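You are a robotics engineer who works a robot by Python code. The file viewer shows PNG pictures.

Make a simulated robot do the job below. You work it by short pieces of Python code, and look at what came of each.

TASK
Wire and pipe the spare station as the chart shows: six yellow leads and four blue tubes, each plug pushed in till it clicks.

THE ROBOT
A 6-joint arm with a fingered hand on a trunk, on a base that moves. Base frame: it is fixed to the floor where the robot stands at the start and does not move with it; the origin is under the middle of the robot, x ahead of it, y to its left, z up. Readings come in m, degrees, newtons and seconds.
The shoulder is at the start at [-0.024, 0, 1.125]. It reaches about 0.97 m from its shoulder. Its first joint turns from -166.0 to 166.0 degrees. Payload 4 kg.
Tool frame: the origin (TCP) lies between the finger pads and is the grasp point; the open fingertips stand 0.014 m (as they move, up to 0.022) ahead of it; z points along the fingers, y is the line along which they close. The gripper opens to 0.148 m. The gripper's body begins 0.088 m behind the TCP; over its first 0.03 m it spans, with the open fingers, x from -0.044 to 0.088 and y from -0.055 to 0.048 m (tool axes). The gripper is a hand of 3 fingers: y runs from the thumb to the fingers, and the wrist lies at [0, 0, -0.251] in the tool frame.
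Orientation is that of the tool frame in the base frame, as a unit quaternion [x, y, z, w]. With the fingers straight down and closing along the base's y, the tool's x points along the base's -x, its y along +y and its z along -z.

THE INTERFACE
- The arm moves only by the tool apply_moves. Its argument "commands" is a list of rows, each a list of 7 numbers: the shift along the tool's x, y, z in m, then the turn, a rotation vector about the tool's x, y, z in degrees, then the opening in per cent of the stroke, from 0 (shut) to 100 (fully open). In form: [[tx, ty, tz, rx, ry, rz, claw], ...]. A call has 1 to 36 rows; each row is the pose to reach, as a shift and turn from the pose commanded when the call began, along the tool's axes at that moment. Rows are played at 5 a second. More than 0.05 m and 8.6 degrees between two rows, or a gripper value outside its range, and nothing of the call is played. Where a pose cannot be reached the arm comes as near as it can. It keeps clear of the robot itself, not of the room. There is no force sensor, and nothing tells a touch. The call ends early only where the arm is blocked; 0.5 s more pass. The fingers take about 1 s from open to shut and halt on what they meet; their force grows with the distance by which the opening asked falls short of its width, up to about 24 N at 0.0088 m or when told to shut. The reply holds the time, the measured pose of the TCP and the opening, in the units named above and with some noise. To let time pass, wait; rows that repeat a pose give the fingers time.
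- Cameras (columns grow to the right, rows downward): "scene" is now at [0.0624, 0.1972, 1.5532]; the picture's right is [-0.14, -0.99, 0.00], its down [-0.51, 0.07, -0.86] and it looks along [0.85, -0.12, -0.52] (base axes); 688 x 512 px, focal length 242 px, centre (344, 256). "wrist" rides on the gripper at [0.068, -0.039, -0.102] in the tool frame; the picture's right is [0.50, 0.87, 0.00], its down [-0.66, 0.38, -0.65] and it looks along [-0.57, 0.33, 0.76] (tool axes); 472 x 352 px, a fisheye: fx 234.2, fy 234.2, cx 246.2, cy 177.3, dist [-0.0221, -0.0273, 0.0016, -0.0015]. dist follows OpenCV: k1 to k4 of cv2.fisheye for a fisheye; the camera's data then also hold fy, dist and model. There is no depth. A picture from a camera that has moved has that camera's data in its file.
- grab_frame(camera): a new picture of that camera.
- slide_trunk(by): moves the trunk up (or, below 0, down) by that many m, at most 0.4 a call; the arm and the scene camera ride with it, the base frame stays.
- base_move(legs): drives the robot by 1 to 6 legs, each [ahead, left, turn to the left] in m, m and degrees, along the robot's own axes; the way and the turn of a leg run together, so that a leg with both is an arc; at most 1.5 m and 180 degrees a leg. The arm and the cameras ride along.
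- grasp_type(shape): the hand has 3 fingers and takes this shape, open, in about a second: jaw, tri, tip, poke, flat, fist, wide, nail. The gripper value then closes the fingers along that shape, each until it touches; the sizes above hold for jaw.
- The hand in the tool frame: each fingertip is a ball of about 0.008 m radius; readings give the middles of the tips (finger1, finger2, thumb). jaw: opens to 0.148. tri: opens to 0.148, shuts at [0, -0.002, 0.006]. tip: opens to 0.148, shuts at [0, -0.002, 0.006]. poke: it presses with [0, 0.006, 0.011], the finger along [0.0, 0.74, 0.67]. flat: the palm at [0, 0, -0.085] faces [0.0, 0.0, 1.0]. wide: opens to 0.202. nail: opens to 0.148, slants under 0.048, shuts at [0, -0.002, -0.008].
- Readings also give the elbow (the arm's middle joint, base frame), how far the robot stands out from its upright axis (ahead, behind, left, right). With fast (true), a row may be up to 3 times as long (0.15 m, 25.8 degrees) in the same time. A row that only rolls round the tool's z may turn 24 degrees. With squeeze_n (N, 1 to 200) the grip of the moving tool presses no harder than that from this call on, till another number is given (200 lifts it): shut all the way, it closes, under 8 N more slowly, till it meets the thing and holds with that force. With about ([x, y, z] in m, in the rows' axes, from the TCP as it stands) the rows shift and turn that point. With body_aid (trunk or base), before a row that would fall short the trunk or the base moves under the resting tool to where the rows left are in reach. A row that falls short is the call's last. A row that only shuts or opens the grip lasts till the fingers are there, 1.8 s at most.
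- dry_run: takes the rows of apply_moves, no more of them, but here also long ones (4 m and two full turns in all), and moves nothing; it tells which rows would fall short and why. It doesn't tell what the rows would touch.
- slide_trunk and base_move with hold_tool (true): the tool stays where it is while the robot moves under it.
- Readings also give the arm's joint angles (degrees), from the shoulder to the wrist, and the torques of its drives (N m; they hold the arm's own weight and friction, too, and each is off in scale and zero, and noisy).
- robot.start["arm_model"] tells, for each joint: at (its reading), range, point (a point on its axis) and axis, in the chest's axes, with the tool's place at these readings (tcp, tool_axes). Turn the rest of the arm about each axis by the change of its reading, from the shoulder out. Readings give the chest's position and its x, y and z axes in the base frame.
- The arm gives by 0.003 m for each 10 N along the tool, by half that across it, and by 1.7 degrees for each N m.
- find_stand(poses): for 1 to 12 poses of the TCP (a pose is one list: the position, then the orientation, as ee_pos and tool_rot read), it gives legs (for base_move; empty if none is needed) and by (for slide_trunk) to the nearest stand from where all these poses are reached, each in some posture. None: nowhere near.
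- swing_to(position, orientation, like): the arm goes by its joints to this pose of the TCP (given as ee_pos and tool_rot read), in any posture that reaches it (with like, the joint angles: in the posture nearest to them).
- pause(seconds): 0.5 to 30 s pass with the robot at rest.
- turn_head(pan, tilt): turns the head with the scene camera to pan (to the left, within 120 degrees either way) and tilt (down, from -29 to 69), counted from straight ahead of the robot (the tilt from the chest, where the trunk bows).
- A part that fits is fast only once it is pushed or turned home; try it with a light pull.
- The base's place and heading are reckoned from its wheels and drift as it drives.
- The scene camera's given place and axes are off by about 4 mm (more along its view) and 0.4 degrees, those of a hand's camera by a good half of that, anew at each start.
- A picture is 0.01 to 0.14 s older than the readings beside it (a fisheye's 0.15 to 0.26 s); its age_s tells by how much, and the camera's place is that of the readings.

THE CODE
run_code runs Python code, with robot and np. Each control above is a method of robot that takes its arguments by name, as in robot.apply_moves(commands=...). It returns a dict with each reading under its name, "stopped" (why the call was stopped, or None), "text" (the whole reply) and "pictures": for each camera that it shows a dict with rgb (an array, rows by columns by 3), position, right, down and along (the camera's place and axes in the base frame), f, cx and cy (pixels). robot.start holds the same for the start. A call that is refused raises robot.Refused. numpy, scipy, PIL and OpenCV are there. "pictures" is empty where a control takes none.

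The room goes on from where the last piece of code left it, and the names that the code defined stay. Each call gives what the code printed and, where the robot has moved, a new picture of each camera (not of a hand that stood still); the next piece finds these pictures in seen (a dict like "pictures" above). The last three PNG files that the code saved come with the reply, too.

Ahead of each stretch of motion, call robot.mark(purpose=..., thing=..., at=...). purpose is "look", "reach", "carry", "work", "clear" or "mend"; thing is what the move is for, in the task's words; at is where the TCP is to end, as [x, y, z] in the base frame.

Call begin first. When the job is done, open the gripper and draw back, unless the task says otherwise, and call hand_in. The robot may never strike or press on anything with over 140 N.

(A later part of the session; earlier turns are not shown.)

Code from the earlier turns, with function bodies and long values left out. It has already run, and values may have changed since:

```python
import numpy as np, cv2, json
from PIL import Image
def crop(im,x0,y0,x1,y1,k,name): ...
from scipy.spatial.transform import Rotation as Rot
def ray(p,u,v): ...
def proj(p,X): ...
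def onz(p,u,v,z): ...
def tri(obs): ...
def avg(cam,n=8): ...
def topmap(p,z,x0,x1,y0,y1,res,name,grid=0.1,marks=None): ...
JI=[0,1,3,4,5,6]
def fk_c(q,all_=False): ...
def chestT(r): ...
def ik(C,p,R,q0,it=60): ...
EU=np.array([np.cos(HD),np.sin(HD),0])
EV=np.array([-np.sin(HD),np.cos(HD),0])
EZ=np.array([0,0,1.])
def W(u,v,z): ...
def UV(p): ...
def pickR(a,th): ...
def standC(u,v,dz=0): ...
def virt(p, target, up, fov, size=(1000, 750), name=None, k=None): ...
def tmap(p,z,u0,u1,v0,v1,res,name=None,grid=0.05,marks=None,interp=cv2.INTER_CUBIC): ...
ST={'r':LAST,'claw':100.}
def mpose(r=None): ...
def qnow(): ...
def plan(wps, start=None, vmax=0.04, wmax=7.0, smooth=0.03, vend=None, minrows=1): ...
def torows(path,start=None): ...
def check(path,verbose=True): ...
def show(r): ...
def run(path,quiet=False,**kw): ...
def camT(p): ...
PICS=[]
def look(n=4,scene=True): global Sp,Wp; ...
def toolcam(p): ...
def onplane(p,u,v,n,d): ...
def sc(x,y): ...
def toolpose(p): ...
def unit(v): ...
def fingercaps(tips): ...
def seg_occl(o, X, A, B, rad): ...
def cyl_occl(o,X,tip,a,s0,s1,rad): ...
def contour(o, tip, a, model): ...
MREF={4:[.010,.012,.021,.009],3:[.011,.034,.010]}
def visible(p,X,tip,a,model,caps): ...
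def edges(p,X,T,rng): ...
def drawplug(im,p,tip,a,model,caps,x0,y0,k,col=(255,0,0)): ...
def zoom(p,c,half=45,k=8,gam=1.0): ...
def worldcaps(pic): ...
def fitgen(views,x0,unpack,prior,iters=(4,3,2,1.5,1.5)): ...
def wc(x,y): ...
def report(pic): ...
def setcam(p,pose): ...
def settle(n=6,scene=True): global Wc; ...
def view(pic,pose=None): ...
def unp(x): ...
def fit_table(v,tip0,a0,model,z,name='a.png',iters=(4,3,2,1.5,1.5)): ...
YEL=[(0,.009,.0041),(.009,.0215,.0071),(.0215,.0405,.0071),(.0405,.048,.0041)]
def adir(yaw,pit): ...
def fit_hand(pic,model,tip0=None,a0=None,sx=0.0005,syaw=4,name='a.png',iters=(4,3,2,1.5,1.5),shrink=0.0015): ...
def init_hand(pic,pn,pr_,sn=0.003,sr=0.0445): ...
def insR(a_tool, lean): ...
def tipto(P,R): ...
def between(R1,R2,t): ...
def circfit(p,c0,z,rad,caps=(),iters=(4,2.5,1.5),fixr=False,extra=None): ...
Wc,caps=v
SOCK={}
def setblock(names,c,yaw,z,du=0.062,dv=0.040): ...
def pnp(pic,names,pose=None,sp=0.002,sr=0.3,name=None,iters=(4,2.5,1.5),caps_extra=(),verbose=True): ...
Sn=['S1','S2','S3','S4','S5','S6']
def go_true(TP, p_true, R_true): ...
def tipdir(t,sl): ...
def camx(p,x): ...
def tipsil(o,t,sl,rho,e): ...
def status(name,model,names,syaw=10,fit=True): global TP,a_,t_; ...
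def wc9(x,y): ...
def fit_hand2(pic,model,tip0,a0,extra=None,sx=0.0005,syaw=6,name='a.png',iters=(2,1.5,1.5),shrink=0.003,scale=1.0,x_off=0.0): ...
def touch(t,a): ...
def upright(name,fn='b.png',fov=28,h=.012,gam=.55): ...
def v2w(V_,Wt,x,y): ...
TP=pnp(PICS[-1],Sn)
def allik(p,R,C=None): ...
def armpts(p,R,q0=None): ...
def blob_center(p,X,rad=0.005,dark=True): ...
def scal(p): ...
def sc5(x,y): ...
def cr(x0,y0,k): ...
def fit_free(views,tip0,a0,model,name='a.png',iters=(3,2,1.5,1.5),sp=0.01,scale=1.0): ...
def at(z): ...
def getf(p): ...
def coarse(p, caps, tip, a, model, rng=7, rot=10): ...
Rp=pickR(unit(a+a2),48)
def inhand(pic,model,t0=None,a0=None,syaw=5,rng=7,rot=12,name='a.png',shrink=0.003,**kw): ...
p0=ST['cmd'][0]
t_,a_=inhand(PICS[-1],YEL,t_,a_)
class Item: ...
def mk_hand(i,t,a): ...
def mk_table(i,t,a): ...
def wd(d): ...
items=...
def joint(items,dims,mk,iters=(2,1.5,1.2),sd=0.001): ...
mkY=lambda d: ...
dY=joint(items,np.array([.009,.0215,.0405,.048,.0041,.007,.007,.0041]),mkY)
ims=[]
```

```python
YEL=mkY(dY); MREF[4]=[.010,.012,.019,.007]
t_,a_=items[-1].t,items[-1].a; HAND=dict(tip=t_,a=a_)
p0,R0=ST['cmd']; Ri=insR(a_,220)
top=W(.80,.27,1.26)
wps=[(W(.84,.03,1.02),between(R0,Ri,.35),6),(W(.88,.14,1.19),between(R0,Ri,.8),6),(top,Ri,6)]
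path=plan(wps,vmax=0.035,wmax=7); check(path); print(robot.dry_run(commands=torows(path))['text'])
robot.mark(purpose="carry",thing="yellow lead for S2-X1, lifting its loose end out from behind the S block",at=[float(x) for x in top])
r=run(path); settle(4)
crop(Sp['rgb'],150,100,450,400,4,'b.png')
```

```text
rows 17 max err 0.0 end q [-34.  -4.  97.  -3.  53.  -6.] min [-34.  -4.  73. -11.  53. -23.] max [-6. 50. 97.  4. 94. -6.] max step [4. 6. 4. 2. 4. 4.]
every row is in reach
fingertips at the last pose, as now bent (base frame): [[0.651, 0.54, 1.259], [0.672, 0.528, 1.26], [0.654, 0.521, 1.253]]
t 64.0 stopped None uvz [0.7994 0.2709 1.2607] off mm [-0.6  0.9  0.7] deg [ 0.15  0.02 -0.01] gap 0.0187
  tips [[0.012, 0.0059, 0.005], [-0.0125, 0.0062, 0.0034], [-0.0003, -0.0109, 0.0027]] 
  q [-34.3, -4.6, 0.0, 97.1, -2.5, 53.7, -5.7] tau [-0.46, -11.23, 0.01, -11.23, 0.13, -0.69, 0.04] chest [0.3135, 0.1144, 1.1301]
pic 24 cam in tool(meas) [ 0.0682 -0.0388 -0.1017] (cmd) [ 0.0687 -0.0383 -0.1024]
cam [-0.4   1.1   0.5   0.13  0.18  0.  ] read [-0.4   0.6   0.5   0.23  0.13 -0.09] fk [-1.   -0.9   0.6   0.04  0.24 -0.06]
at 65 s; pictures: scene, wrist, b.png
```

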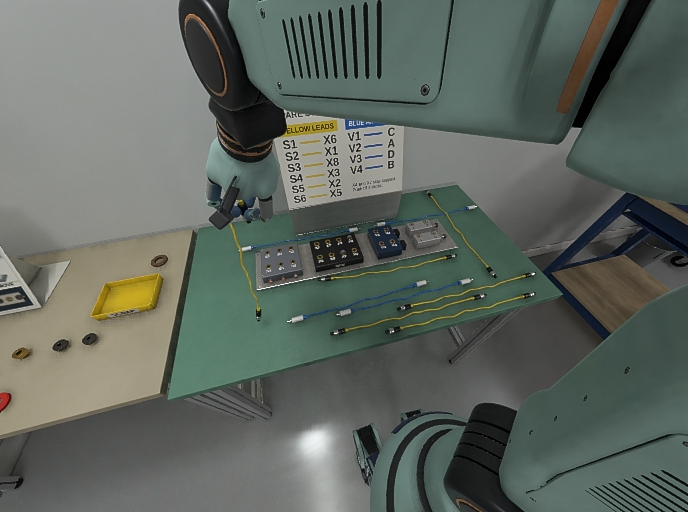

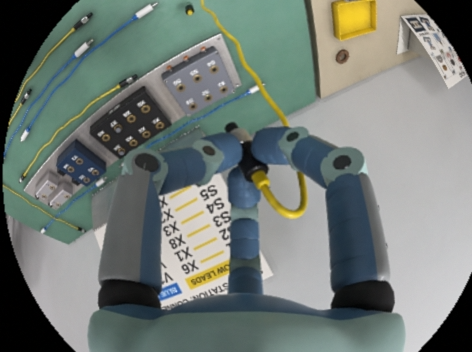

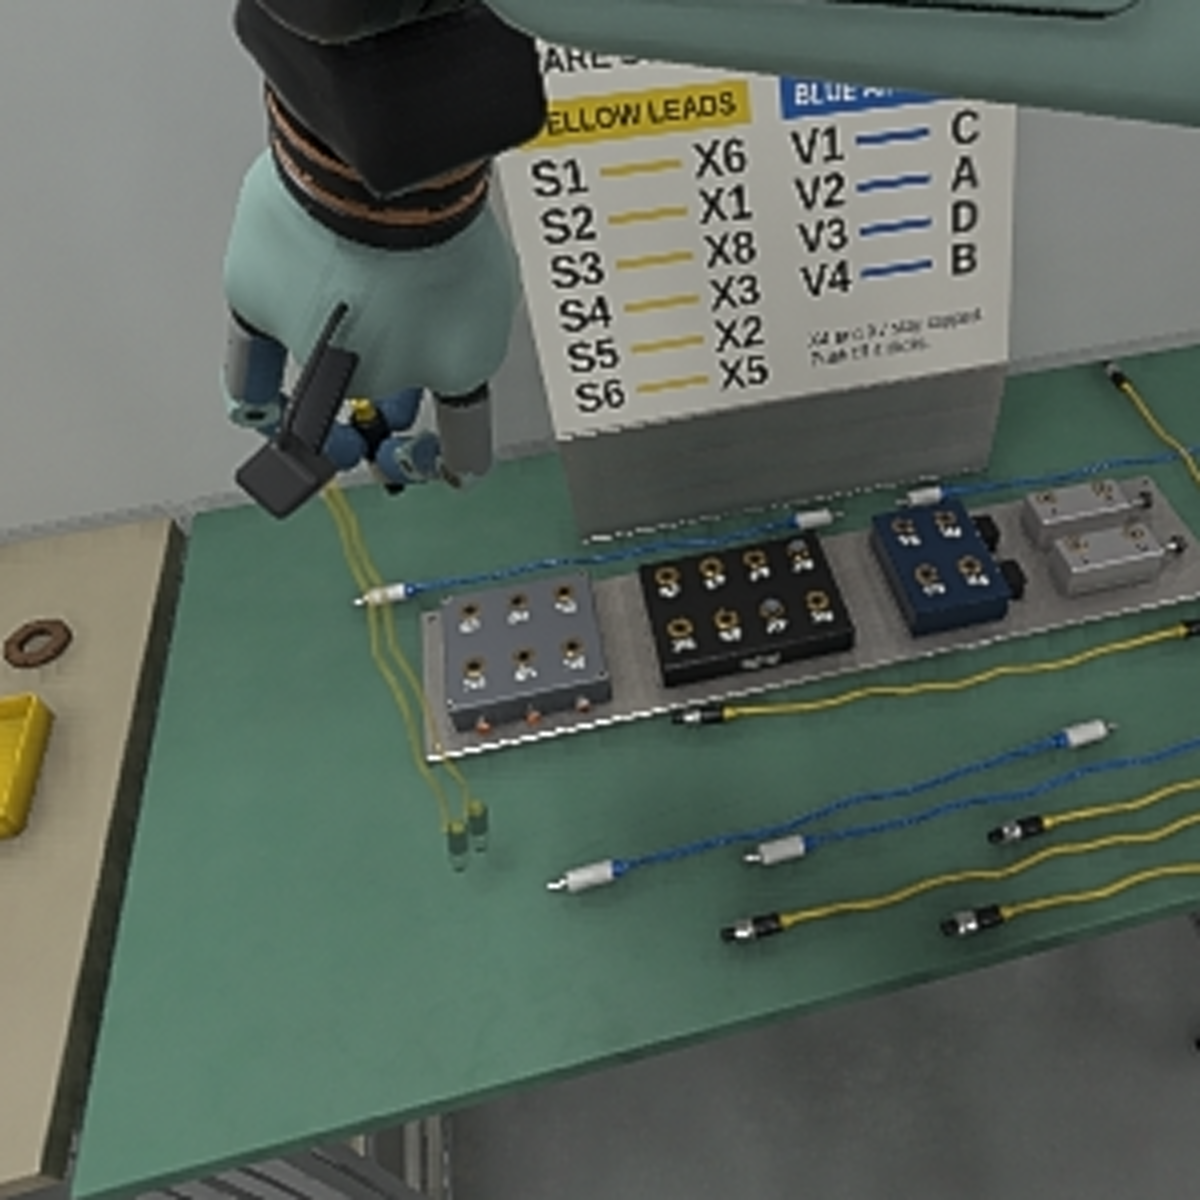

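```python
t_,a_=inhand(PICS[-1],YEL,t_,a_,rng=4,rot=6)
Sc=scal(Sp)
A=tmap(Sc,.9025,.90,1.08,-.38,.36,.0005,None,grid=.02); B=tmap(Wc,.9025,.90,1.08,-.38,.36,.0005,None,grid=.02)
Image.fromarray(np.vstack([A,B])).save('b.png')
SVIEW=Sc
```

```text
in hand: tip [ -0.6 -11.6  33.2] yaw,pitch [ 0.7 28. ] pinch s 33.9 side -0.8 delta -1.9 n 77 res 0.25
at 65 s; pictures: a.png, b.png
```

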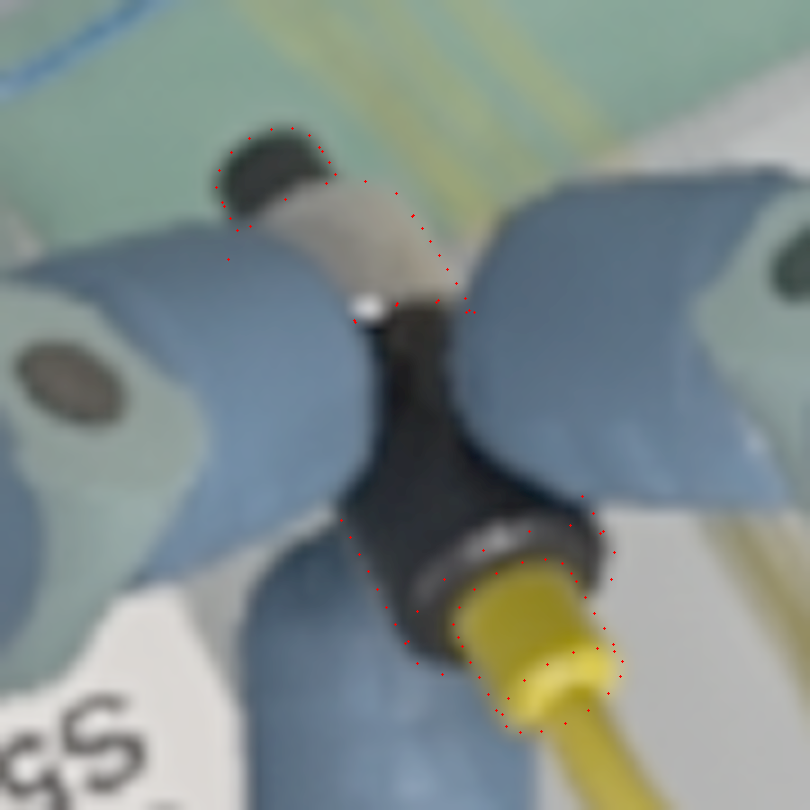

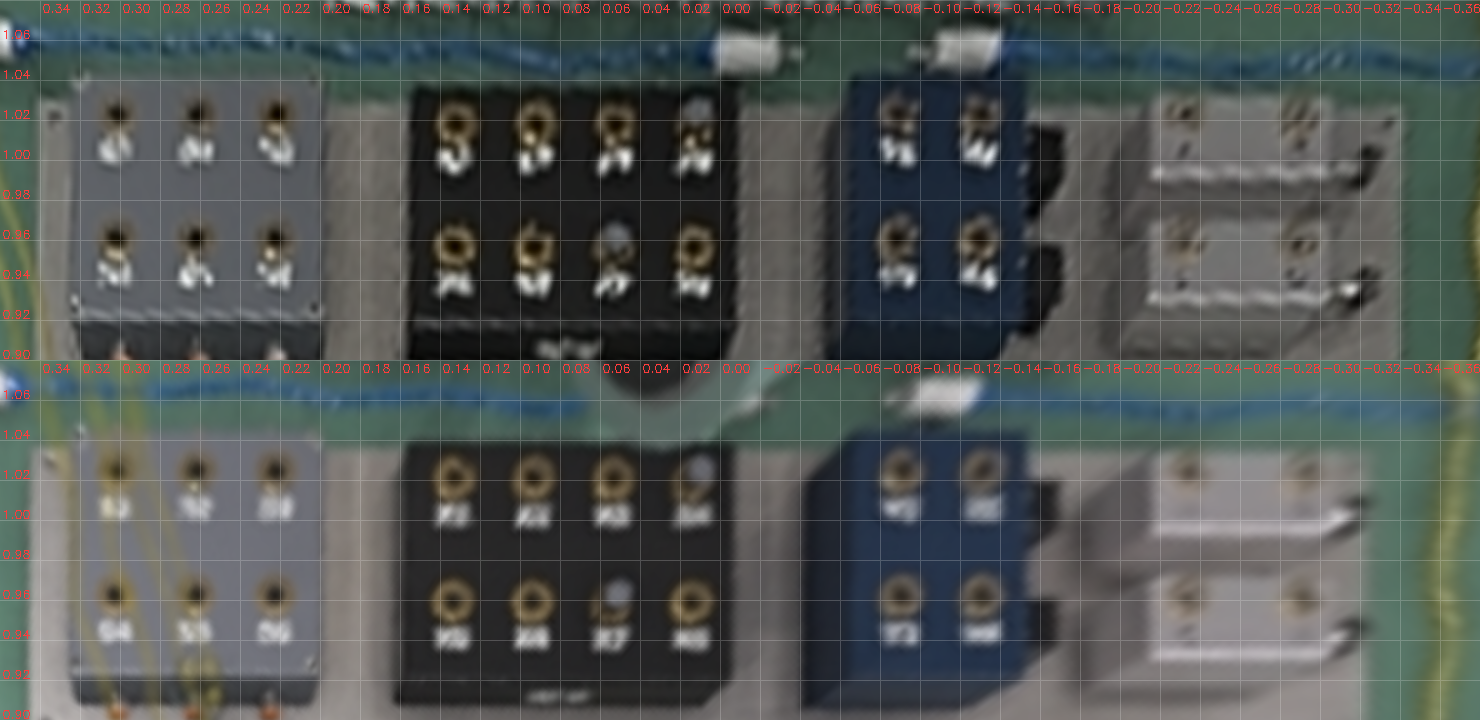

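```python
HAND=dict(tip=t_,a=a_); Ri=insR(a_,220)
end=tipto(SOCK['S2']+EZ*.015,Ri)
wps=[(W(.745,.385,1.245),Ri,6),(W(.76,.375,1.19),Ri,6),(W(.89,.315,1.08),Ri,6),(end+EZ*.035-EU*.01,Ri,6),(end,Ri,6)]
path=plan(wps,vmax=0.028,wmax=7,smooth=.04); check(path)
robot.mark(purpose="carry",thing="yellow lead's plug to S2",at=[float(x) for x in end])
r=run(path); settle()
def status(name,model,names,rng=4,rot=6,**kw):
    global TP,t_,a_
    TP=pnp(PICS[-1],names)
    t_,a_=inhand(PICS[-1],model,t_,a_,rng=rng,rot=rot,**kw)
    print('tip-socket mm',np.round(UV(TP[0]+TP[1]@t_-SOCK[name])*1000,2),'dir',np.round(UV(TP[1]@a_),3))
status('S2',YEL,Sn)
upright('S2',fov=36,h=.025);
```

```text
rows 22 max err 0.0 end q [-19.  39.  82.  16.  26. -35.] min [-51.  -4.  82. -14.  26. -35.] max [-19.  39. 102.  16.  53.  16.] max step [4. 3. 3. 3. 4. 5.]
t 70.1 stopped None uvz [1.0187 0.2601 0.9524] off mm [0.4 1.1 0.2] deg [-0.13  0.02  0.08] gap 0.0195
  tips [[0.012, 0.0059, 0.005], [-0.0125, 0.0062, 0.0034], [0.0005, -0.012, 0.0032]] 
  q [-18.9, 39.2, 0.0, 81.4, 15.7, 26.7, -34.5] tau [-1.99, -25.43, -0.09, -9.04, 0.1, -0.69, 0.1] chest [0.3134, 0.1144, 1.1301]
pic 25 cam in tool(meas) [ 0.0673 -0.0378 -0.1043] (cmd) [ 0.0681 -0.0368 -0.1043]
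cam [ 0.5   1.1   3.   -0.06  0.14  0.21] read [ 0.2   1.1   0.4  -0.13  0.02  0.08] fk [-0.3   1.    0.7  -0.07  0.13  0.16]
pnp: true-cmd mm [-0.04 -1.43  0.8 ] deg [0.16 0.01 0.35] dr -0.04 {'S1': (36, 0.13), 'S2': (36, 0.12), 'S3': (20, 0.13), 'S4': (25, 0.04), 'S5': (36, 0.12), 'S6': (36, 0.13)}
in hand: tip [ -0.3 -10.9  33.2] yaw,pitch [ 0.6 25.9] pinch s 33.5 side -0.5 delta -2.5 n 82 res 0.21
tip-socket mm [ 0.24 -0.71 16.1 ] dir [ 0.028  0.025 -0.999]
at 71 s; pictures: scene, wrist, a.png, b.png
```

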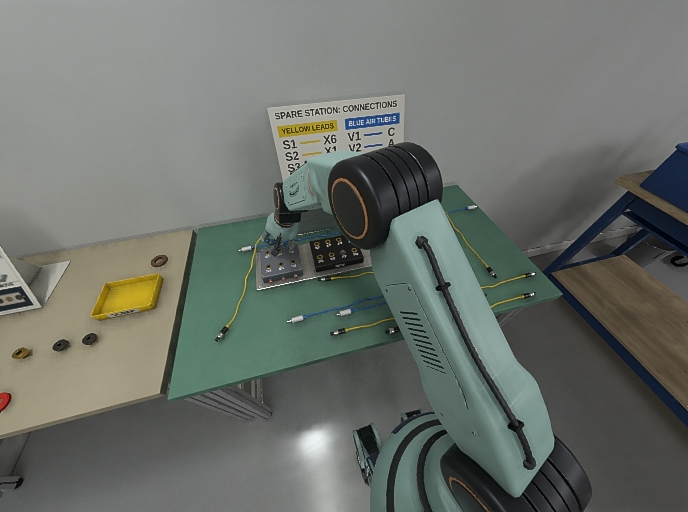

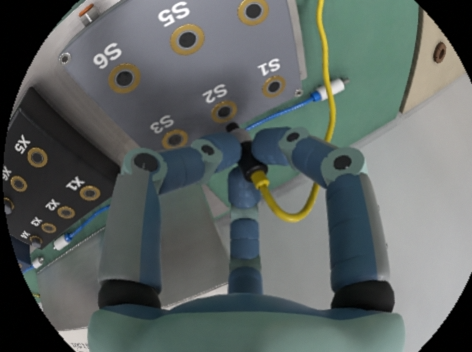

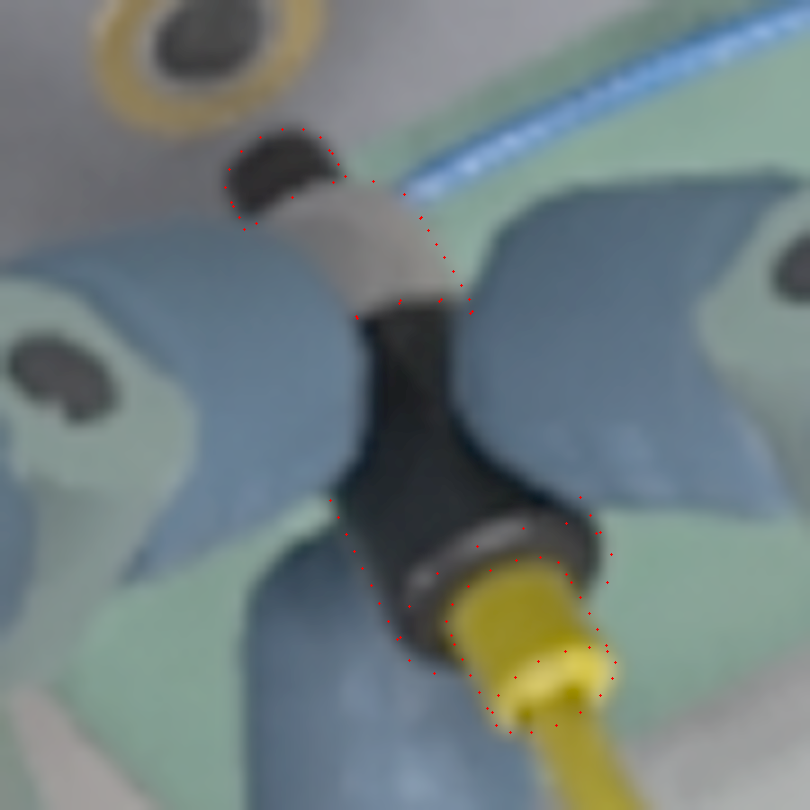

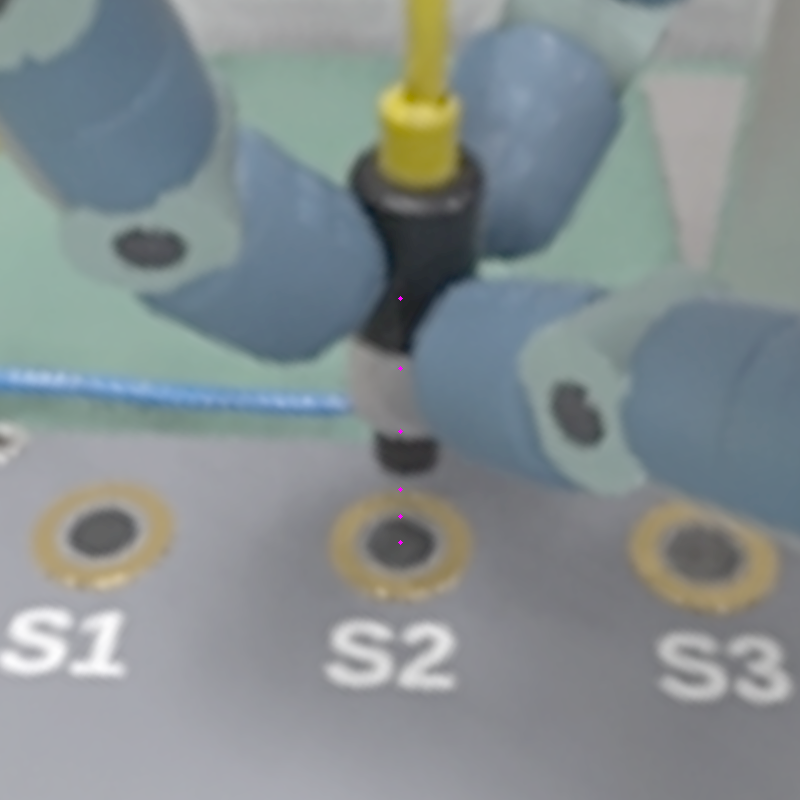

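```python
def square(R,a):
    aw=R@a; ax=np.cross(aw,-EZ); return Rot.from_rotvec(ax*np.arcsin(min(1,np.linalg.norm(ax)))/max(np.linalg.norm(ax),1e-9)).as_matrix()@R
HAND=dict(tip=t_,a=a_); Rw=square(TP[1],a_)
robot.mark(purpose="work",thing="yellow lead's plug into S2",at=[float(x) for x in tipto(SOCK['S2']-EZ*.01,Rw)])
path=[(*go_true(TP,tipto(SOCK['S2']+EZ*d,Rw),Rw),6) for d in(.011,.005,.001,-.0015,-.003)]
r=run(path); settle(); show(ST['r'])
TP=pnp(PICS[-1],Sn)
print('expected tip',np.round(UV(TP[0]+TP[1]@t_-SOCK['S2'])*1000,2))
upright('S2',fov=32,h=.018);
```

```text
t 72.1 stopped None uvz [1.0188 0.2601 0.937 ] off mm [-0.2 -0.5  3.7] deg [ 0.27 -0.34  0.2 ] gap 0.0193
  tips [[0.0118, 0.0071, 0.0044], [-0.0123, 0.0072, 0.0025], [-0.0004, -0.0106, 0.0025]] 
  q [-19.2, 41.2, 0.0, 79.8, 13.5, 27.6, -32.3] tau [-0.67, -19.19, -0.13, -4.83, -0.09, 0.31, 0.02] chest [0.3131, 0.1139, 1.13]
pic 26 cam in tool(meas) [ 0.0691 -0.0384 -0.1024] (cmd) [ 0.0686 -0.0382 -0.1057]
cam [-0.6   0.9   4.6   0.35 -0.37  0.2 ] read [-0.2  -0.4   3.7   0.27 -0.34  0.2 ] fk [-0.4   0.5   4.9   0.28 -0.4   0.17]
t 72.6 stopped None uvz [1.0189 0.2602 0.937 ] off mm [-0.2 -0.4  3.7] deg [ 0.27 -0.34  0.2 ] gap 0.0196
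  tips [[0.0121, 0.0059, 0.0039], [-0.0123, 0.0072, 0.0025], [0.0, -0.012, 0.0024]] 
  q [-19.2, 41.2, 0.0, 79.8, 13.5, 27.6, -32.3] tau [-0.8, -18.89, -0.16, -5.37, -0.06, 0.38, 0.06] chest [0.3131, 0.1139, 1.13]
pnp: true-cmd mm [ 2.37  0.11 -2.23] deg [ 0.06  0.41 -0.54] dr -0.62 {'S1': (14, 0.77), 'S2': (6, 0.3), 'S4': (31, 0.07), 'S5': (11, 0.73), 'S6': (13, 0.78)}
expected tip [ 2.21  1.41 -6.07]
at 73 s; pictures: scene, wrist, b.png
```

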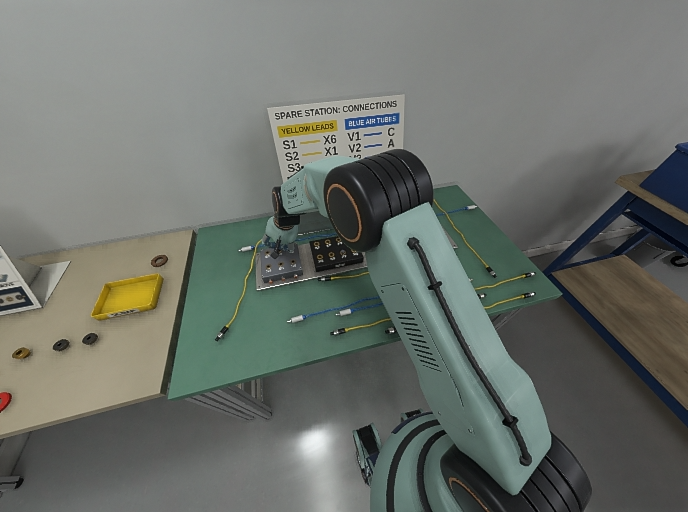

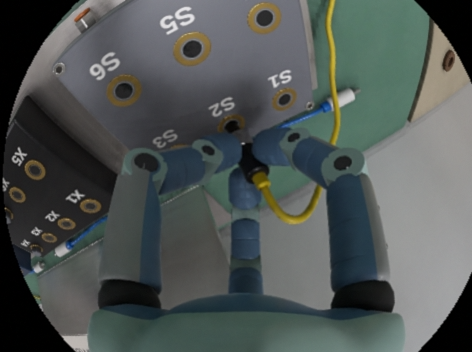

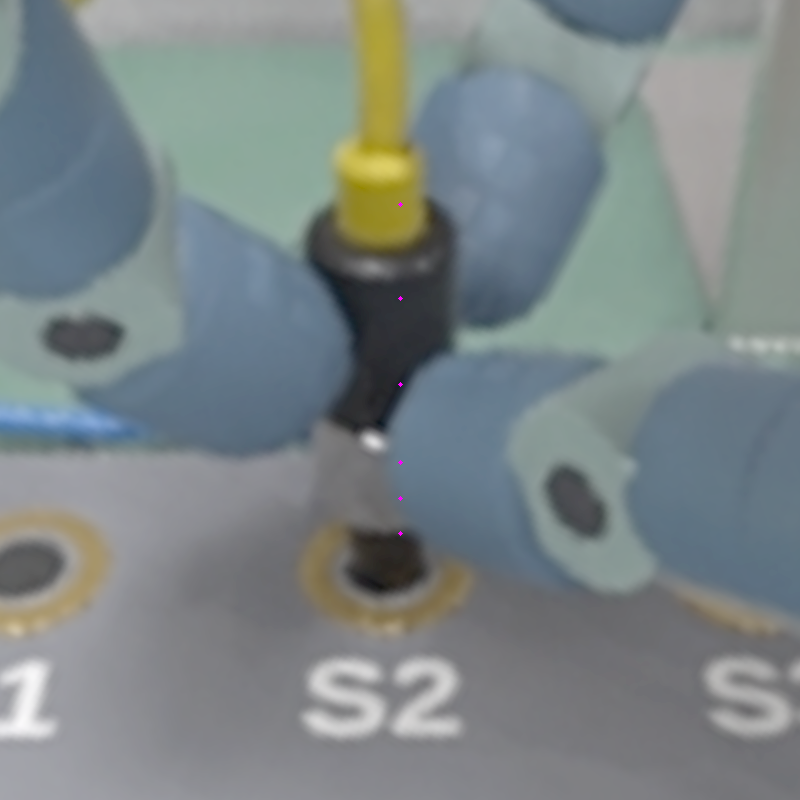

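```python
FK0=W(-.0003,.0006,.0011)
def fkpose(r):
    T=chestT(r)@fk_c(np.array(r['joint angles'])[JI]); return T[:3,3]-FK0,T[:3,:3]
def status(name,model,names,rng=4,rot=6,**kw):
    global TP,t_,a_
    TP=pnp(PICS[-1],names,pose=fkpose(PICS[-1]['r']))
    t_,a_=inhand(PICS[-1],model,t_,a_,rng=rng,rot=rot,**kw)
    print('tip-socket mm',np.round(UV(TP[0]+TP[1]@t_-SOCK[name])*1000,2),'dir',np.round(UV(TP[1]@a_),3))
status('S2',YEL,Sn)
upright('S2',fov=16,h=.006,gam=.45);
```

```text
pnp: true-cmd mm [-0.47 -1.75  5.03] deg [ 0.47 -0.48  0.3 ] dr -0.01 {'S1': (36, 0.24), 'S2': (22, 0.16), 'S4': (31, 0.13), 'S5': (36, 0.12), 'S6': (36, 0.14)}
in hand: tip [ -0.8 -10.   32.9] yaw,pitch [ 0.5 26.2] pinch s 33.9 side -0.9 delta -1.7 n 76 res 0.24
tip-socket mm [ 0.64 -0.06  2.01] dir [ 0.006  0.001 -1.   ]
at 73 s; pictures: a.png, b.png
```

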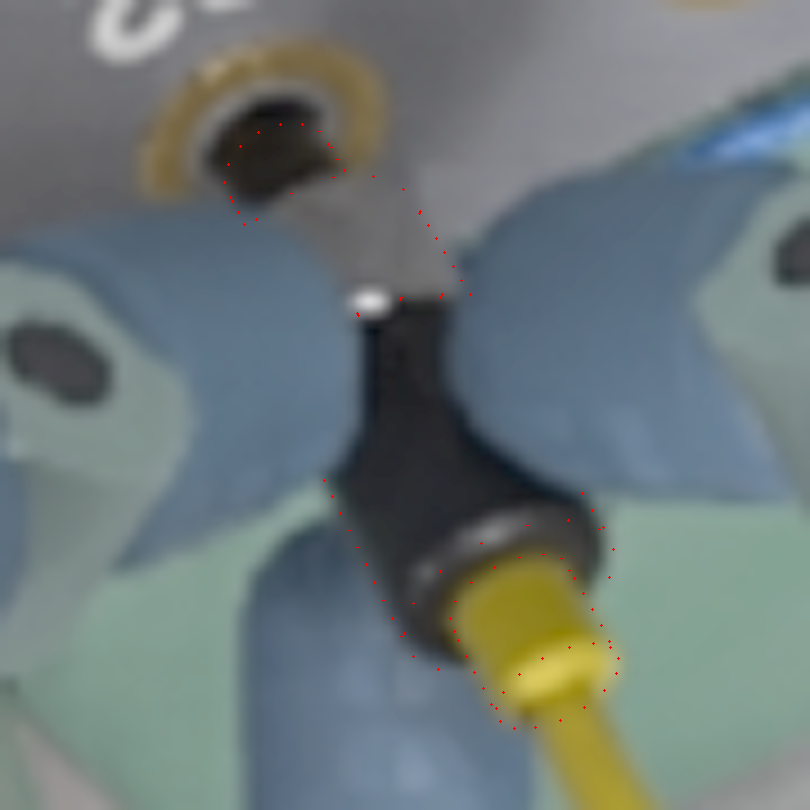

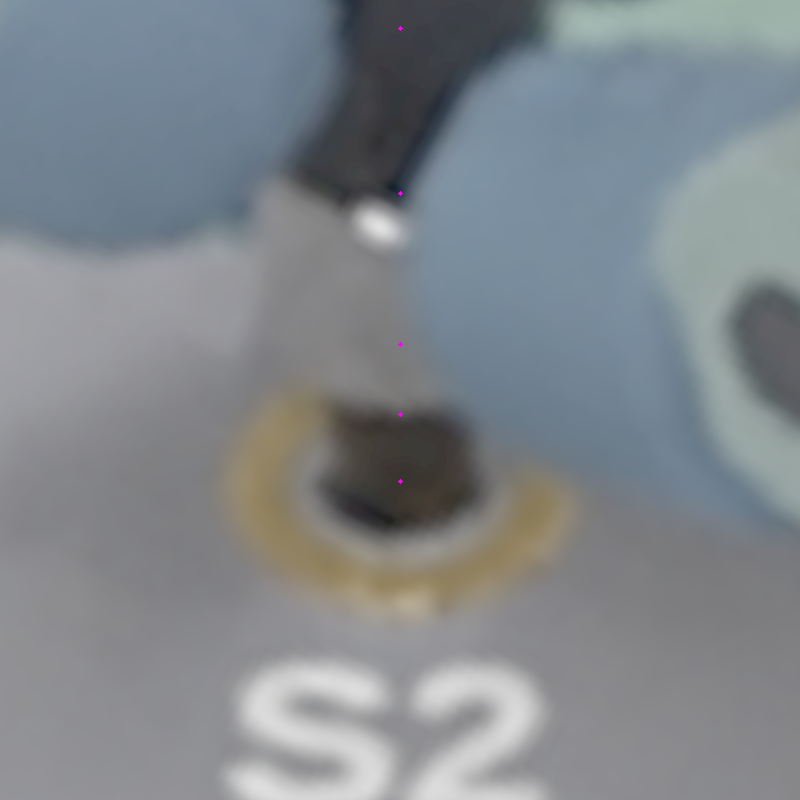

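```python
p0,R0=ST['cmd']; Wt=setcam(Wp,TP); vd=unit(SOCK['S2']-Wt['position']); print(UV(vd)); hv=unit(vd*[1,1,0])
tipw=TP[0]+TP[1]@t_; tipw=tipw+vd*((SOCK['S2'][2]-tipw[2])/vd[2]); sh=(SOCK['S2']-tipw)*[1,1,0]; print(UV(sh))
robot.mark(purpose="mend",thing="yellow lead's plug into S2",at=[float(x) for x in p0+sh])
path=[(p0+EZ*dz+sh*f,R0,6) for dz,f in((.004,0),(.0065,.5),(.006,1),(.003,1),(.001,1),(0,1))]
r=run(path); settle(); show(ST['r'])
status('S2',YEL,Sn)
upright('S2',fov=16,h=.006,gam=.45);
```

```text
[ 0.71268129  0.01195849 -0.70138603]
[-2.68704350e-03  2.64435548e-05  0.00000000e+00]
t 74.3 stopped None uvz [1.0162 0.261  0.9353] off mm [-0.2  0.4  2. ] deg [ 0.2  -0.43  0.17] gap 0.0191
  tips [[0.0121, 0.0059, 0.0039], [-0.0117, 0.0069, 0.0031], [0.0, -0.012, 0.0024]] 
  q [-19.3, 41.0, 0.0, 80.5, 13.5, 27.2, -32.3] tau [-1.04, -22.1, -0.04, -7.03, 0.02, -0.1, 0.09] chest [0.3134, 0.1142, 1.13]
pic 27 cam in tool(meas) [ 0.0688 -0.038  -0.1027] (cmd) [ 0.0691 -0.0383 -0.1041]
cam [-0.6   1.4   2.8   0.17 -0.22  0.22] read [-0.2   0.3   1.9   0.2  -0.43  0.17] fk [-0.4   0.6   3.    0.2  -0.29  0.2 ]
t 74.8 stopped None uvz [1.0161 0.2609 0.9352] off mm [-0.2  0.3  1.9] deg [ 0.2  -0.43  0.17] gap 0.0191
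  tips [[0.0121, 0.0059, 0.0039], [-0.0122, 0.0079, 0.0037], [0.0002, -0.0113, 0.0026]] 
  q [-19.3, 41.0, 0.0, 80.5, 13.5, 27.2, -32.3] tau [-1.6, -21.81, -0.05, -7.52, 0.03, -0.06, -0.01] chest [0.3134, 0.1142, 1.13]
pnp: true-cmd mm [-0.43 -1.7   2.95] deg [ 0.36 -0.45  0.31] dr -0.02 {'S1': (36, 0.18), 'S2': (17, 0.36), 'S4': (36, 0.1), 'S5': (36, 0.12), 'S6': (36, 0.08)}
in hand: tip [-0.8 -9.6 33.3] yaw,pitch [ 0.6 25.4] pinch s 33.7 side -0.9 delta -2.4 n 68 res 0.29
tip-socket mm [-1.62  0.27 -0.27] dir [ 0.015  0.01  -1.   ]
at 75 s; pictures: scene, wrist, a.png, b.png
```

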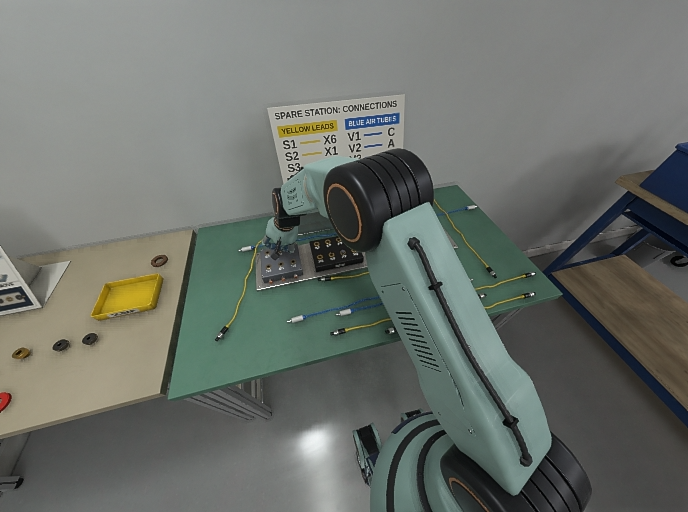

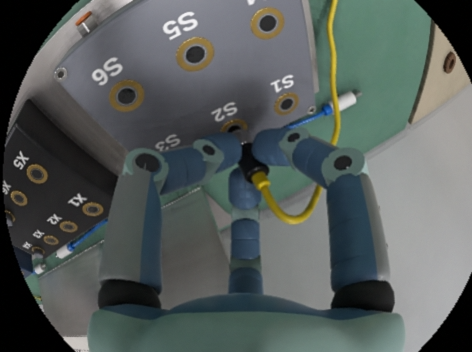

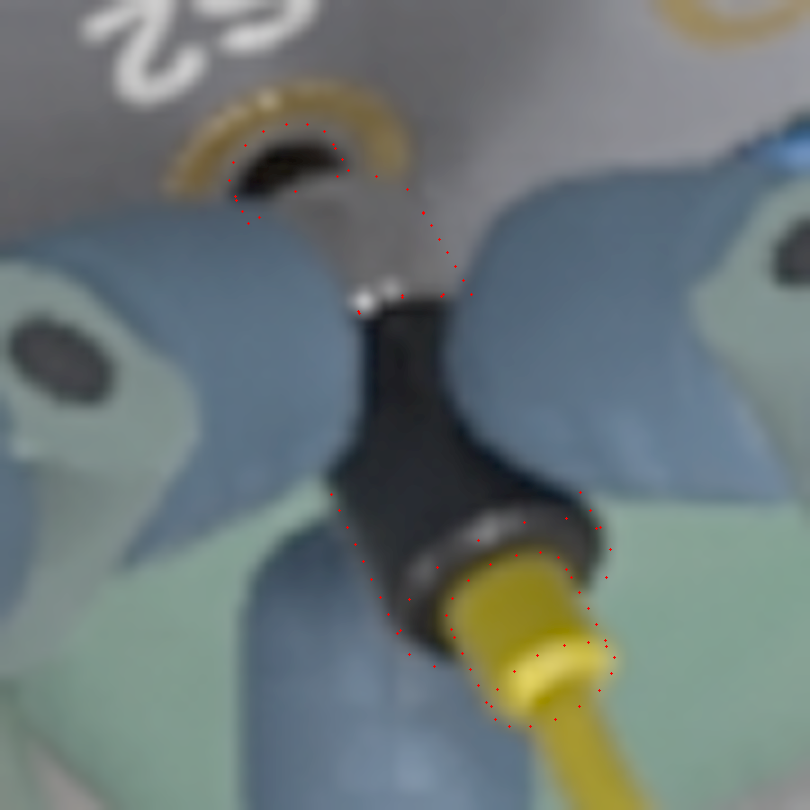

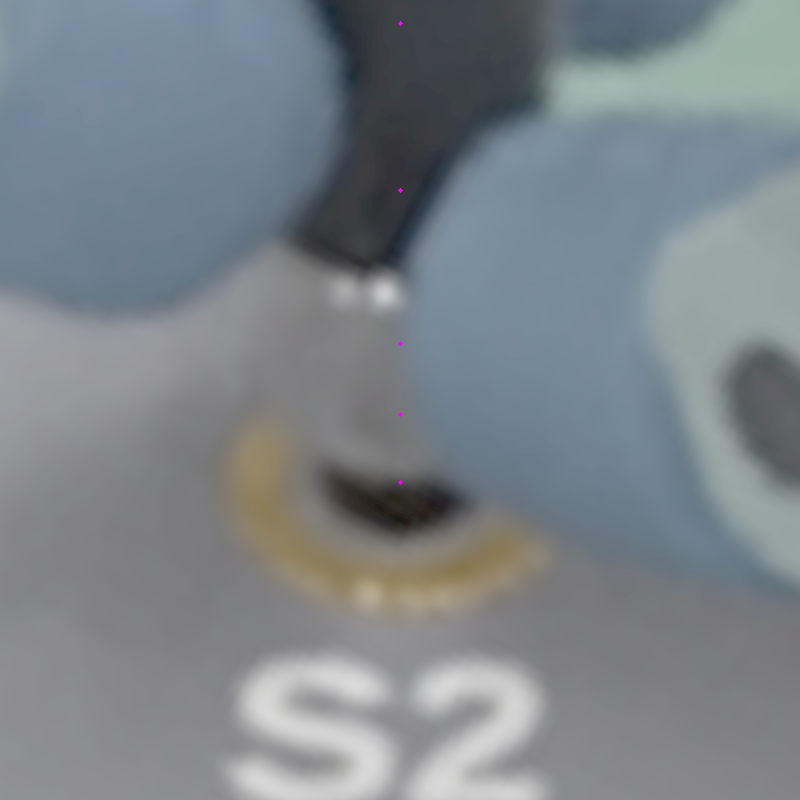

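```python
p0,R0=ST['cmd']
robot.mark(purpose="work",thing="yellow lead's plug into S2",at=[float(x) for x in p0-EZ*.008])
path=[(p0-EZ*d,R0,6) for d in(.002,.0045,.007)]
r=run(path); settle(); show(ST['r'])
status('S2',YEL,Sn)
upright('S2',fov=24,h=.012,gam=.45);
```

```text
t 75.9 stopped None uvz [1.016  0.2604 0.9321] off mm [-0.4 -0.2  5.8] deg [ 0.22 -0.61  0.26] gap 0.0198
  tips [[0.0116, 0.008, 0.0033], [-0.0122, 0.0079, 0.0037], [0.0002, -0.0113, 0.0026]] 
  q [-19.2, 41.4, 0.0, 80.6, 13.9, 26.5, -32.8] tau [-1.33, -17.3, -0.1, -4.53, -0.06, 0.64, -0.02] chest [0.3131, 0.1139, 1.13]
pic 28 cam in tool(meas) [ 0.068  -0.0385 -0.1   ] (cmd) [ 0.0679 -0.0378 -0.1047]
cam [ 0.6   0.7   4.    0.26 -0.46  0.19] read [-0.3  -0.1   5.7   0.22 -0.61  0.26] fk [ 0.4  -0.2   6.    0.27 -0.54  0.16]
t 76.4 stopped None uvz [1.0161 0.2605 0.932 ] off mm [-0.3 -0.1  5.7] deg [ 0.22 -0.61  0.26] gap 0.0203
  tips [[0.0116, 0.008, 0.0033], [-0.0122, 0.0079, 0.0037], [0.0002, -0.0113, 0.0026]] 
  q [-19.2, 41.4, 0.0, 80.6, 13.9, 26.5, -32.8] tau [-1.06, -17.92, -0.23, -4.49, -0.07, 0.79, 0.11] chest [0.3131, 0.1139, 1.13]
pnp: true-cmd mm [ 0.11 -2.03  5.4 ] deg [ 0.53 -0.55  0.3 ] dr -0.02 {'S1': (36, 0.21), 'S2': (15, 0.16), 'S4': (36, 0.06), 'S5': (36, 0.13), 'S6': (36, 0.13)}
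in hand: tip [ 0.1 -8.2 32.5] yaw,pitch [ 1.8 24.6] pinch s 33.1 side -0.6 delta -2.7 n 68 res 0.17
tip-socket mm [-0.93  1.29 -3.49] dir [ 0.015  0.038 -0.999]
at 76 s; pictures: scene, wrist, a.png, b.png
```

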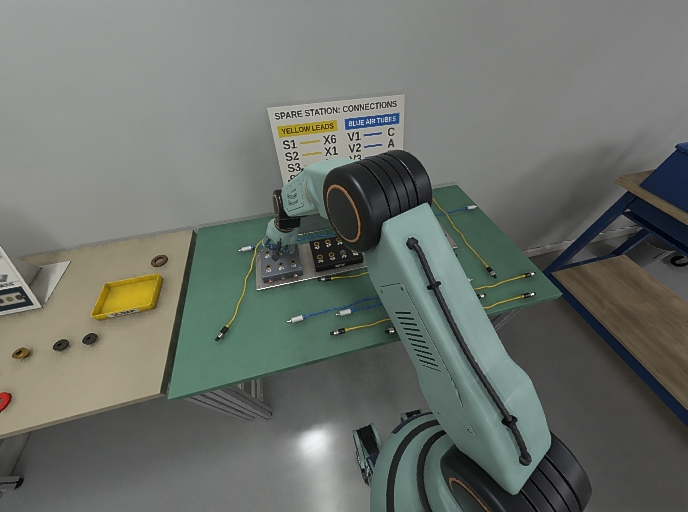

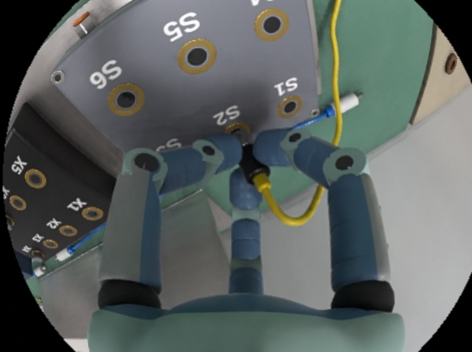

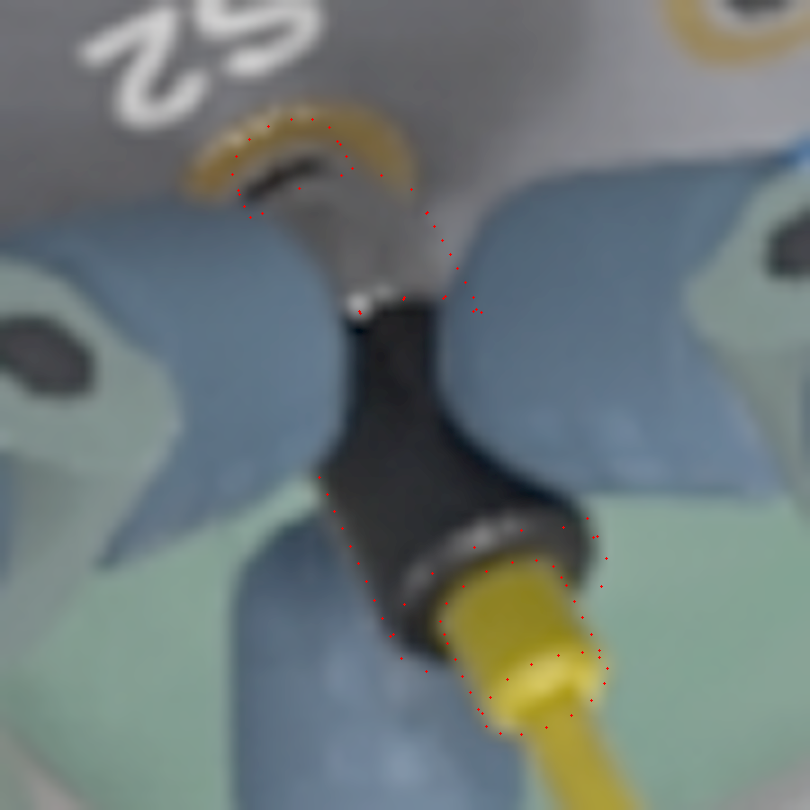

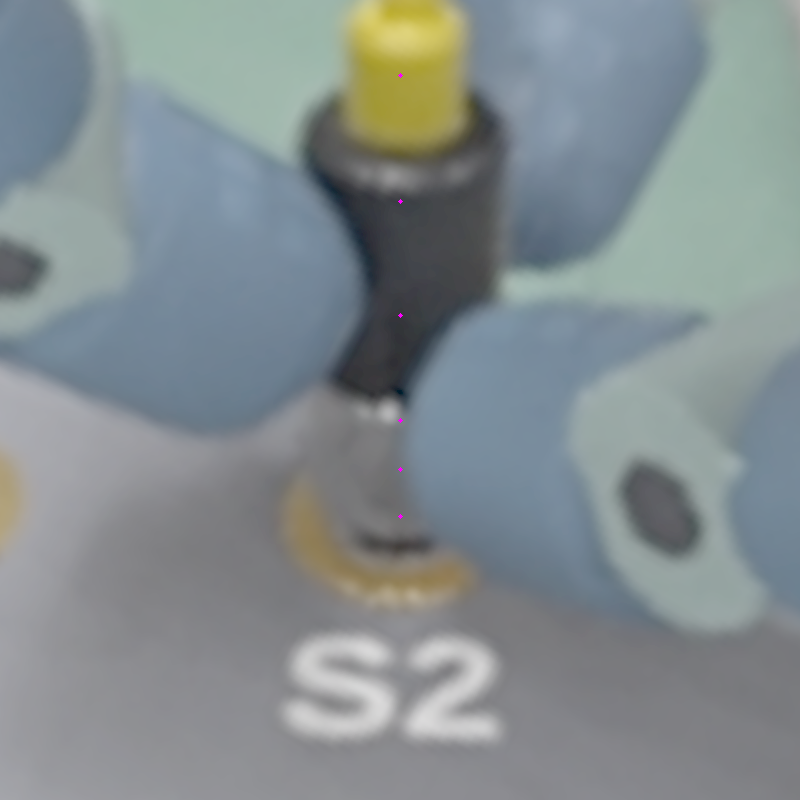

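```python
p0,R0=ST['cmd']
path=[(p0-EZ*d+EV*.0007*min(1,d/.004),R0,6) for d in(.001,.004,.007)]
r=run(path,squeeze_n=22); settle(); show(ST['r'])
status('S2',YEL,Sn)
upright('S2',fov=24,h=.012,gam=.45);
```

```text
t 77.5 stopped None uvz [1.0163 0.2592 0.926 ] off mm [-0.1 -2.1  6.7] deg [ 0.22 -0.61  0.26] gap 0.02
  tips [[0.0116, 0.008, 0.0033], [-0.0122, 0.0079, 0.0037], [-0.0001, -0.0102, 0.0035]] 
  q [-19.3, 42.0, 0.0, 80.6, 14.0, 26.0, -33.0] tau [-2.07, -16.48, -0.09, -4.21, 0.02, 0.88, 0.09] chest [0.313, 0.1136, 1.13]
pic 29 cam in tool(meas) [ 0.07   -0.0373 -0.1011] (cmd) [ 0.0684 -0.0371 -0.1071]
cam [-0.2   0.7   6.4   0.15 -0.39  0.21] read [-0.1  -2.1   6.7   0.22 -0.61  0.26] fk [-0.3   0.1   6.7   0.18 -0.49  0.28]
t 78.0 stopped None uvz [1.0163 0.2592 0.926 ] off mm [-0.1 -2.1  6.7] deg [ 0.22 -0.61  0.26] gap 0.02
  tips [[0.0116, 0.008, 0.0033], [-0.0122, 0.0079, 0.0037], [-0.0001, -0.0102, 0.0035]] 
  q [-19.3, 42.0, 0.0, 80.6, 14.0, 26.0, -33.0] tau [-2.39, -16.82, -0.36, -3.84, 0.04, 0.84, 0.03] chest [0.313, 0.1136, 1.13]
pnp: true-cmd mm [ 0.16 -2.38  6.82] deg [ 0.48 -0.54  0.28] dr -0.01 {'S1': (36, 0.2), 'S2': (10, 0.55), 'S4': (36, 0.11), 'S5': (36, 0.11), 'S6': (36, 0.17)}
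in hand: tip [-0.2 -9.6 31.6] yaw,pitch [ 1.5 26.8] pinch s 33.0 side -0.8 delta -3.0 n 73 res 0.25
tip-socket mm [-1.9   0.32 -8.91] dir [-0.013  0.008 -1.   ]
at 78 s; pictures: scene, wrist, a.png, b.png
```

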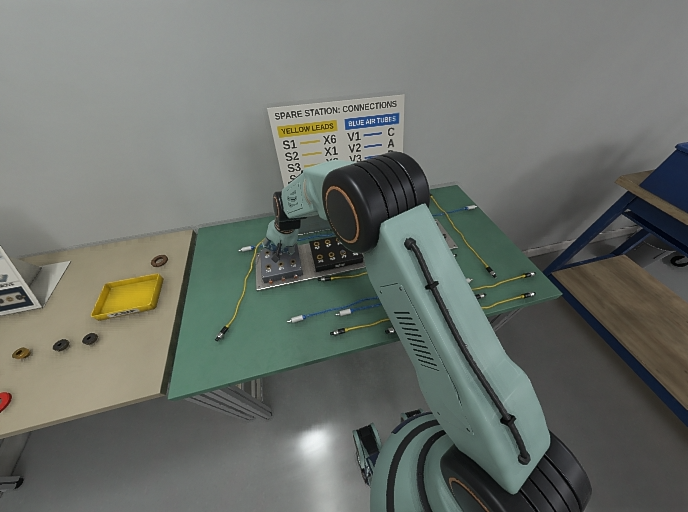

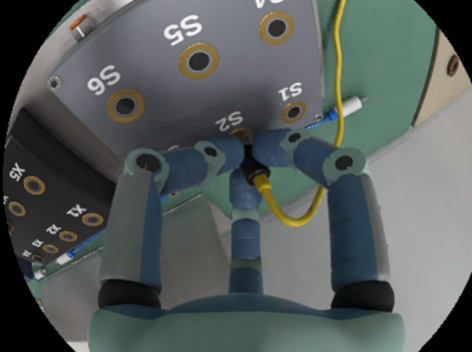

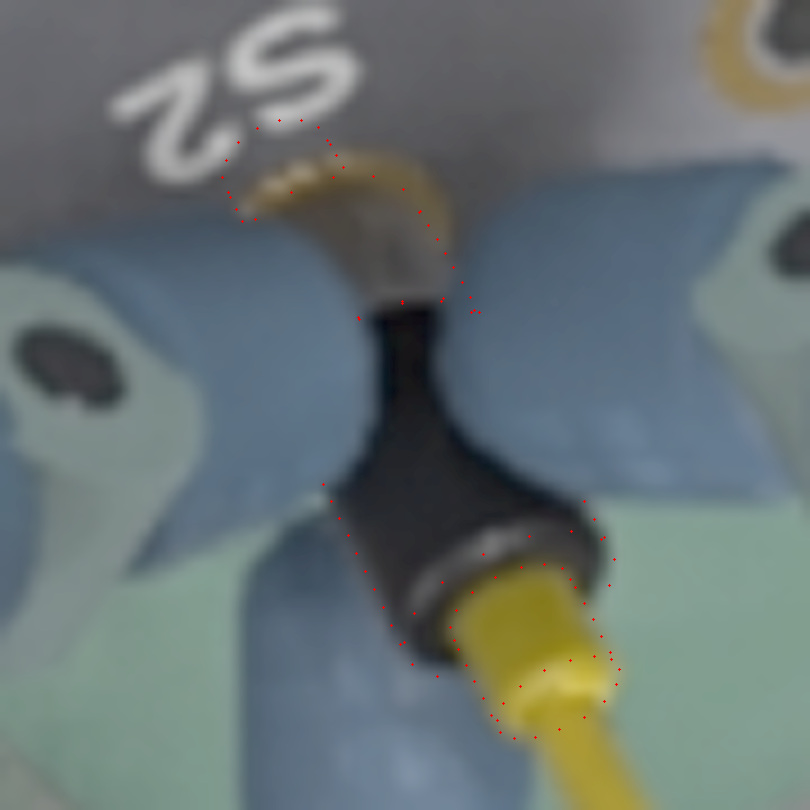

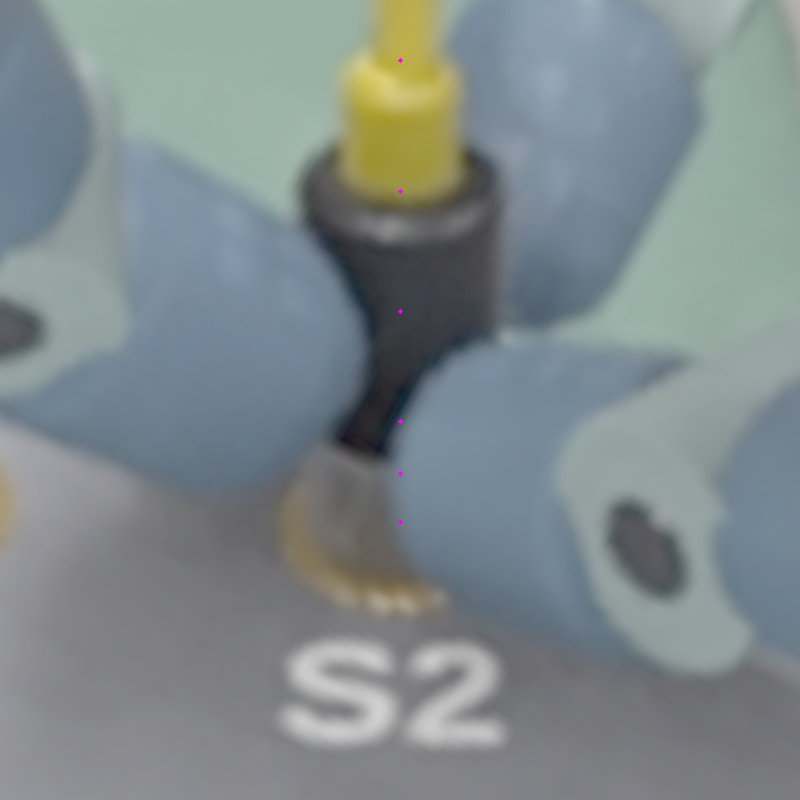

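```python
p0,R0=ST['cmd']
r=run([(p0-EZ*.003,R0,6)]); print('fk',np.round(UV(fkpose(r)[0]-ST['cmd'][0])*1000,1))
path=[(p0+EZ*d,R0,6) for d in(.002,.006,.0085)]
r=run(path); settle(); show(ST['r'])
status('S2',YEL,Sn)
upright('S2',fov=24,h=.012,gam=.45);
```

```text
t 78.7 stopped None uvz [1.0164 0.2592 0.9256] off mm [ 0.  -2.1  9.3] deg [ 0.22 -0.61  0.26] gap 0.0202
  tips [[0.0116, 0.008, 0.0033], [-0.0122, 0.0079, 0.0037], [0.0005, -0.0102, 0.0021]] 
  q [-19.3, 42.1, 0.0, 80.6, 14.2, 25.8, -33.2] tau [-1.4, -13.0, 0.03, -1.67, -0.02, 0.97, 0.02] chest [0.3136, 0.1137, 1.1297]
fk [ 1.1 -0.2  7.8]
t 79.8 stopped None uvz [1.0165 0.2617 0.9277] off mm [ 0.2  0.4 -0.1] deg [ 0.01 -0.13  0.07] gap 0.0199
  tips [[0.0121, 0.0056, 0.0033], [-0.0128, 0.0058, 0.0033], [-0.0001, -0.0101, 0.003]] 
  q [-19.4, 41.8, 0.0, 80.4, 13.4, 26.7, -32.2] tau [-4.19, -26.93, -0.09, -10.93, 0.35, -0.39, 0.11] chest [0.3134, 0.1154, 1.1286]
pic 30 cam in tool(meas) [ 0.0688 -0.0392 -0.1016] (cmd) [ 0.0691 -0.0391 -0.1013]
cam [-0.3   1.5  -0.2   0.05 -0.13  0.17] read [ 0.1   0.5   0.1   0.01 -0.13  0.07] fk [-0.5   1.9  -1.5   0.03 -0.07  0.18]
t 80.3 stopped None uvz [1.0165 0.2618 0.9279] off mm [0.1 0.5 0.1] deg [ 0.01 -0.13  0.07] gap 0.0196
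  tips [[0.0111, 0.0064, 0.0027], [-0.0128, 0.0058, 0.0033], [-0.0001, -0.0101, 0.003]] 
  q [-19.4, 41.8, 0.0, 80.4, 13.4, 26.7, -32.2] tau [-4.08, -27.61, -0.14, -10.64, 0.45, -0.5, 0.06] chest [0.3134, 0.1154, 1.1287]
pnp: true-cmd mm [-1.66  2.97 -1.01] deg [-0.1   0.04  0.37] dr -0.22 {'S1': (21, 0.44), 'S4': (14, 0.37), 'S5': (13, 0.66), 'S6': (14, 0.72)}
in hand: tip [ -0.7 -10.3  33.1] yaw,pitch [ 1.5 26.4] pinch s 34.2 side -0.8 delta -1.3 n 67 res 0.26
tip-socket mm [-3.72  4.95 -9.91] dir [-0.017  0.002 -1.   ]
at 80 s; pictures: scene, wrist, a.png, b.png
```

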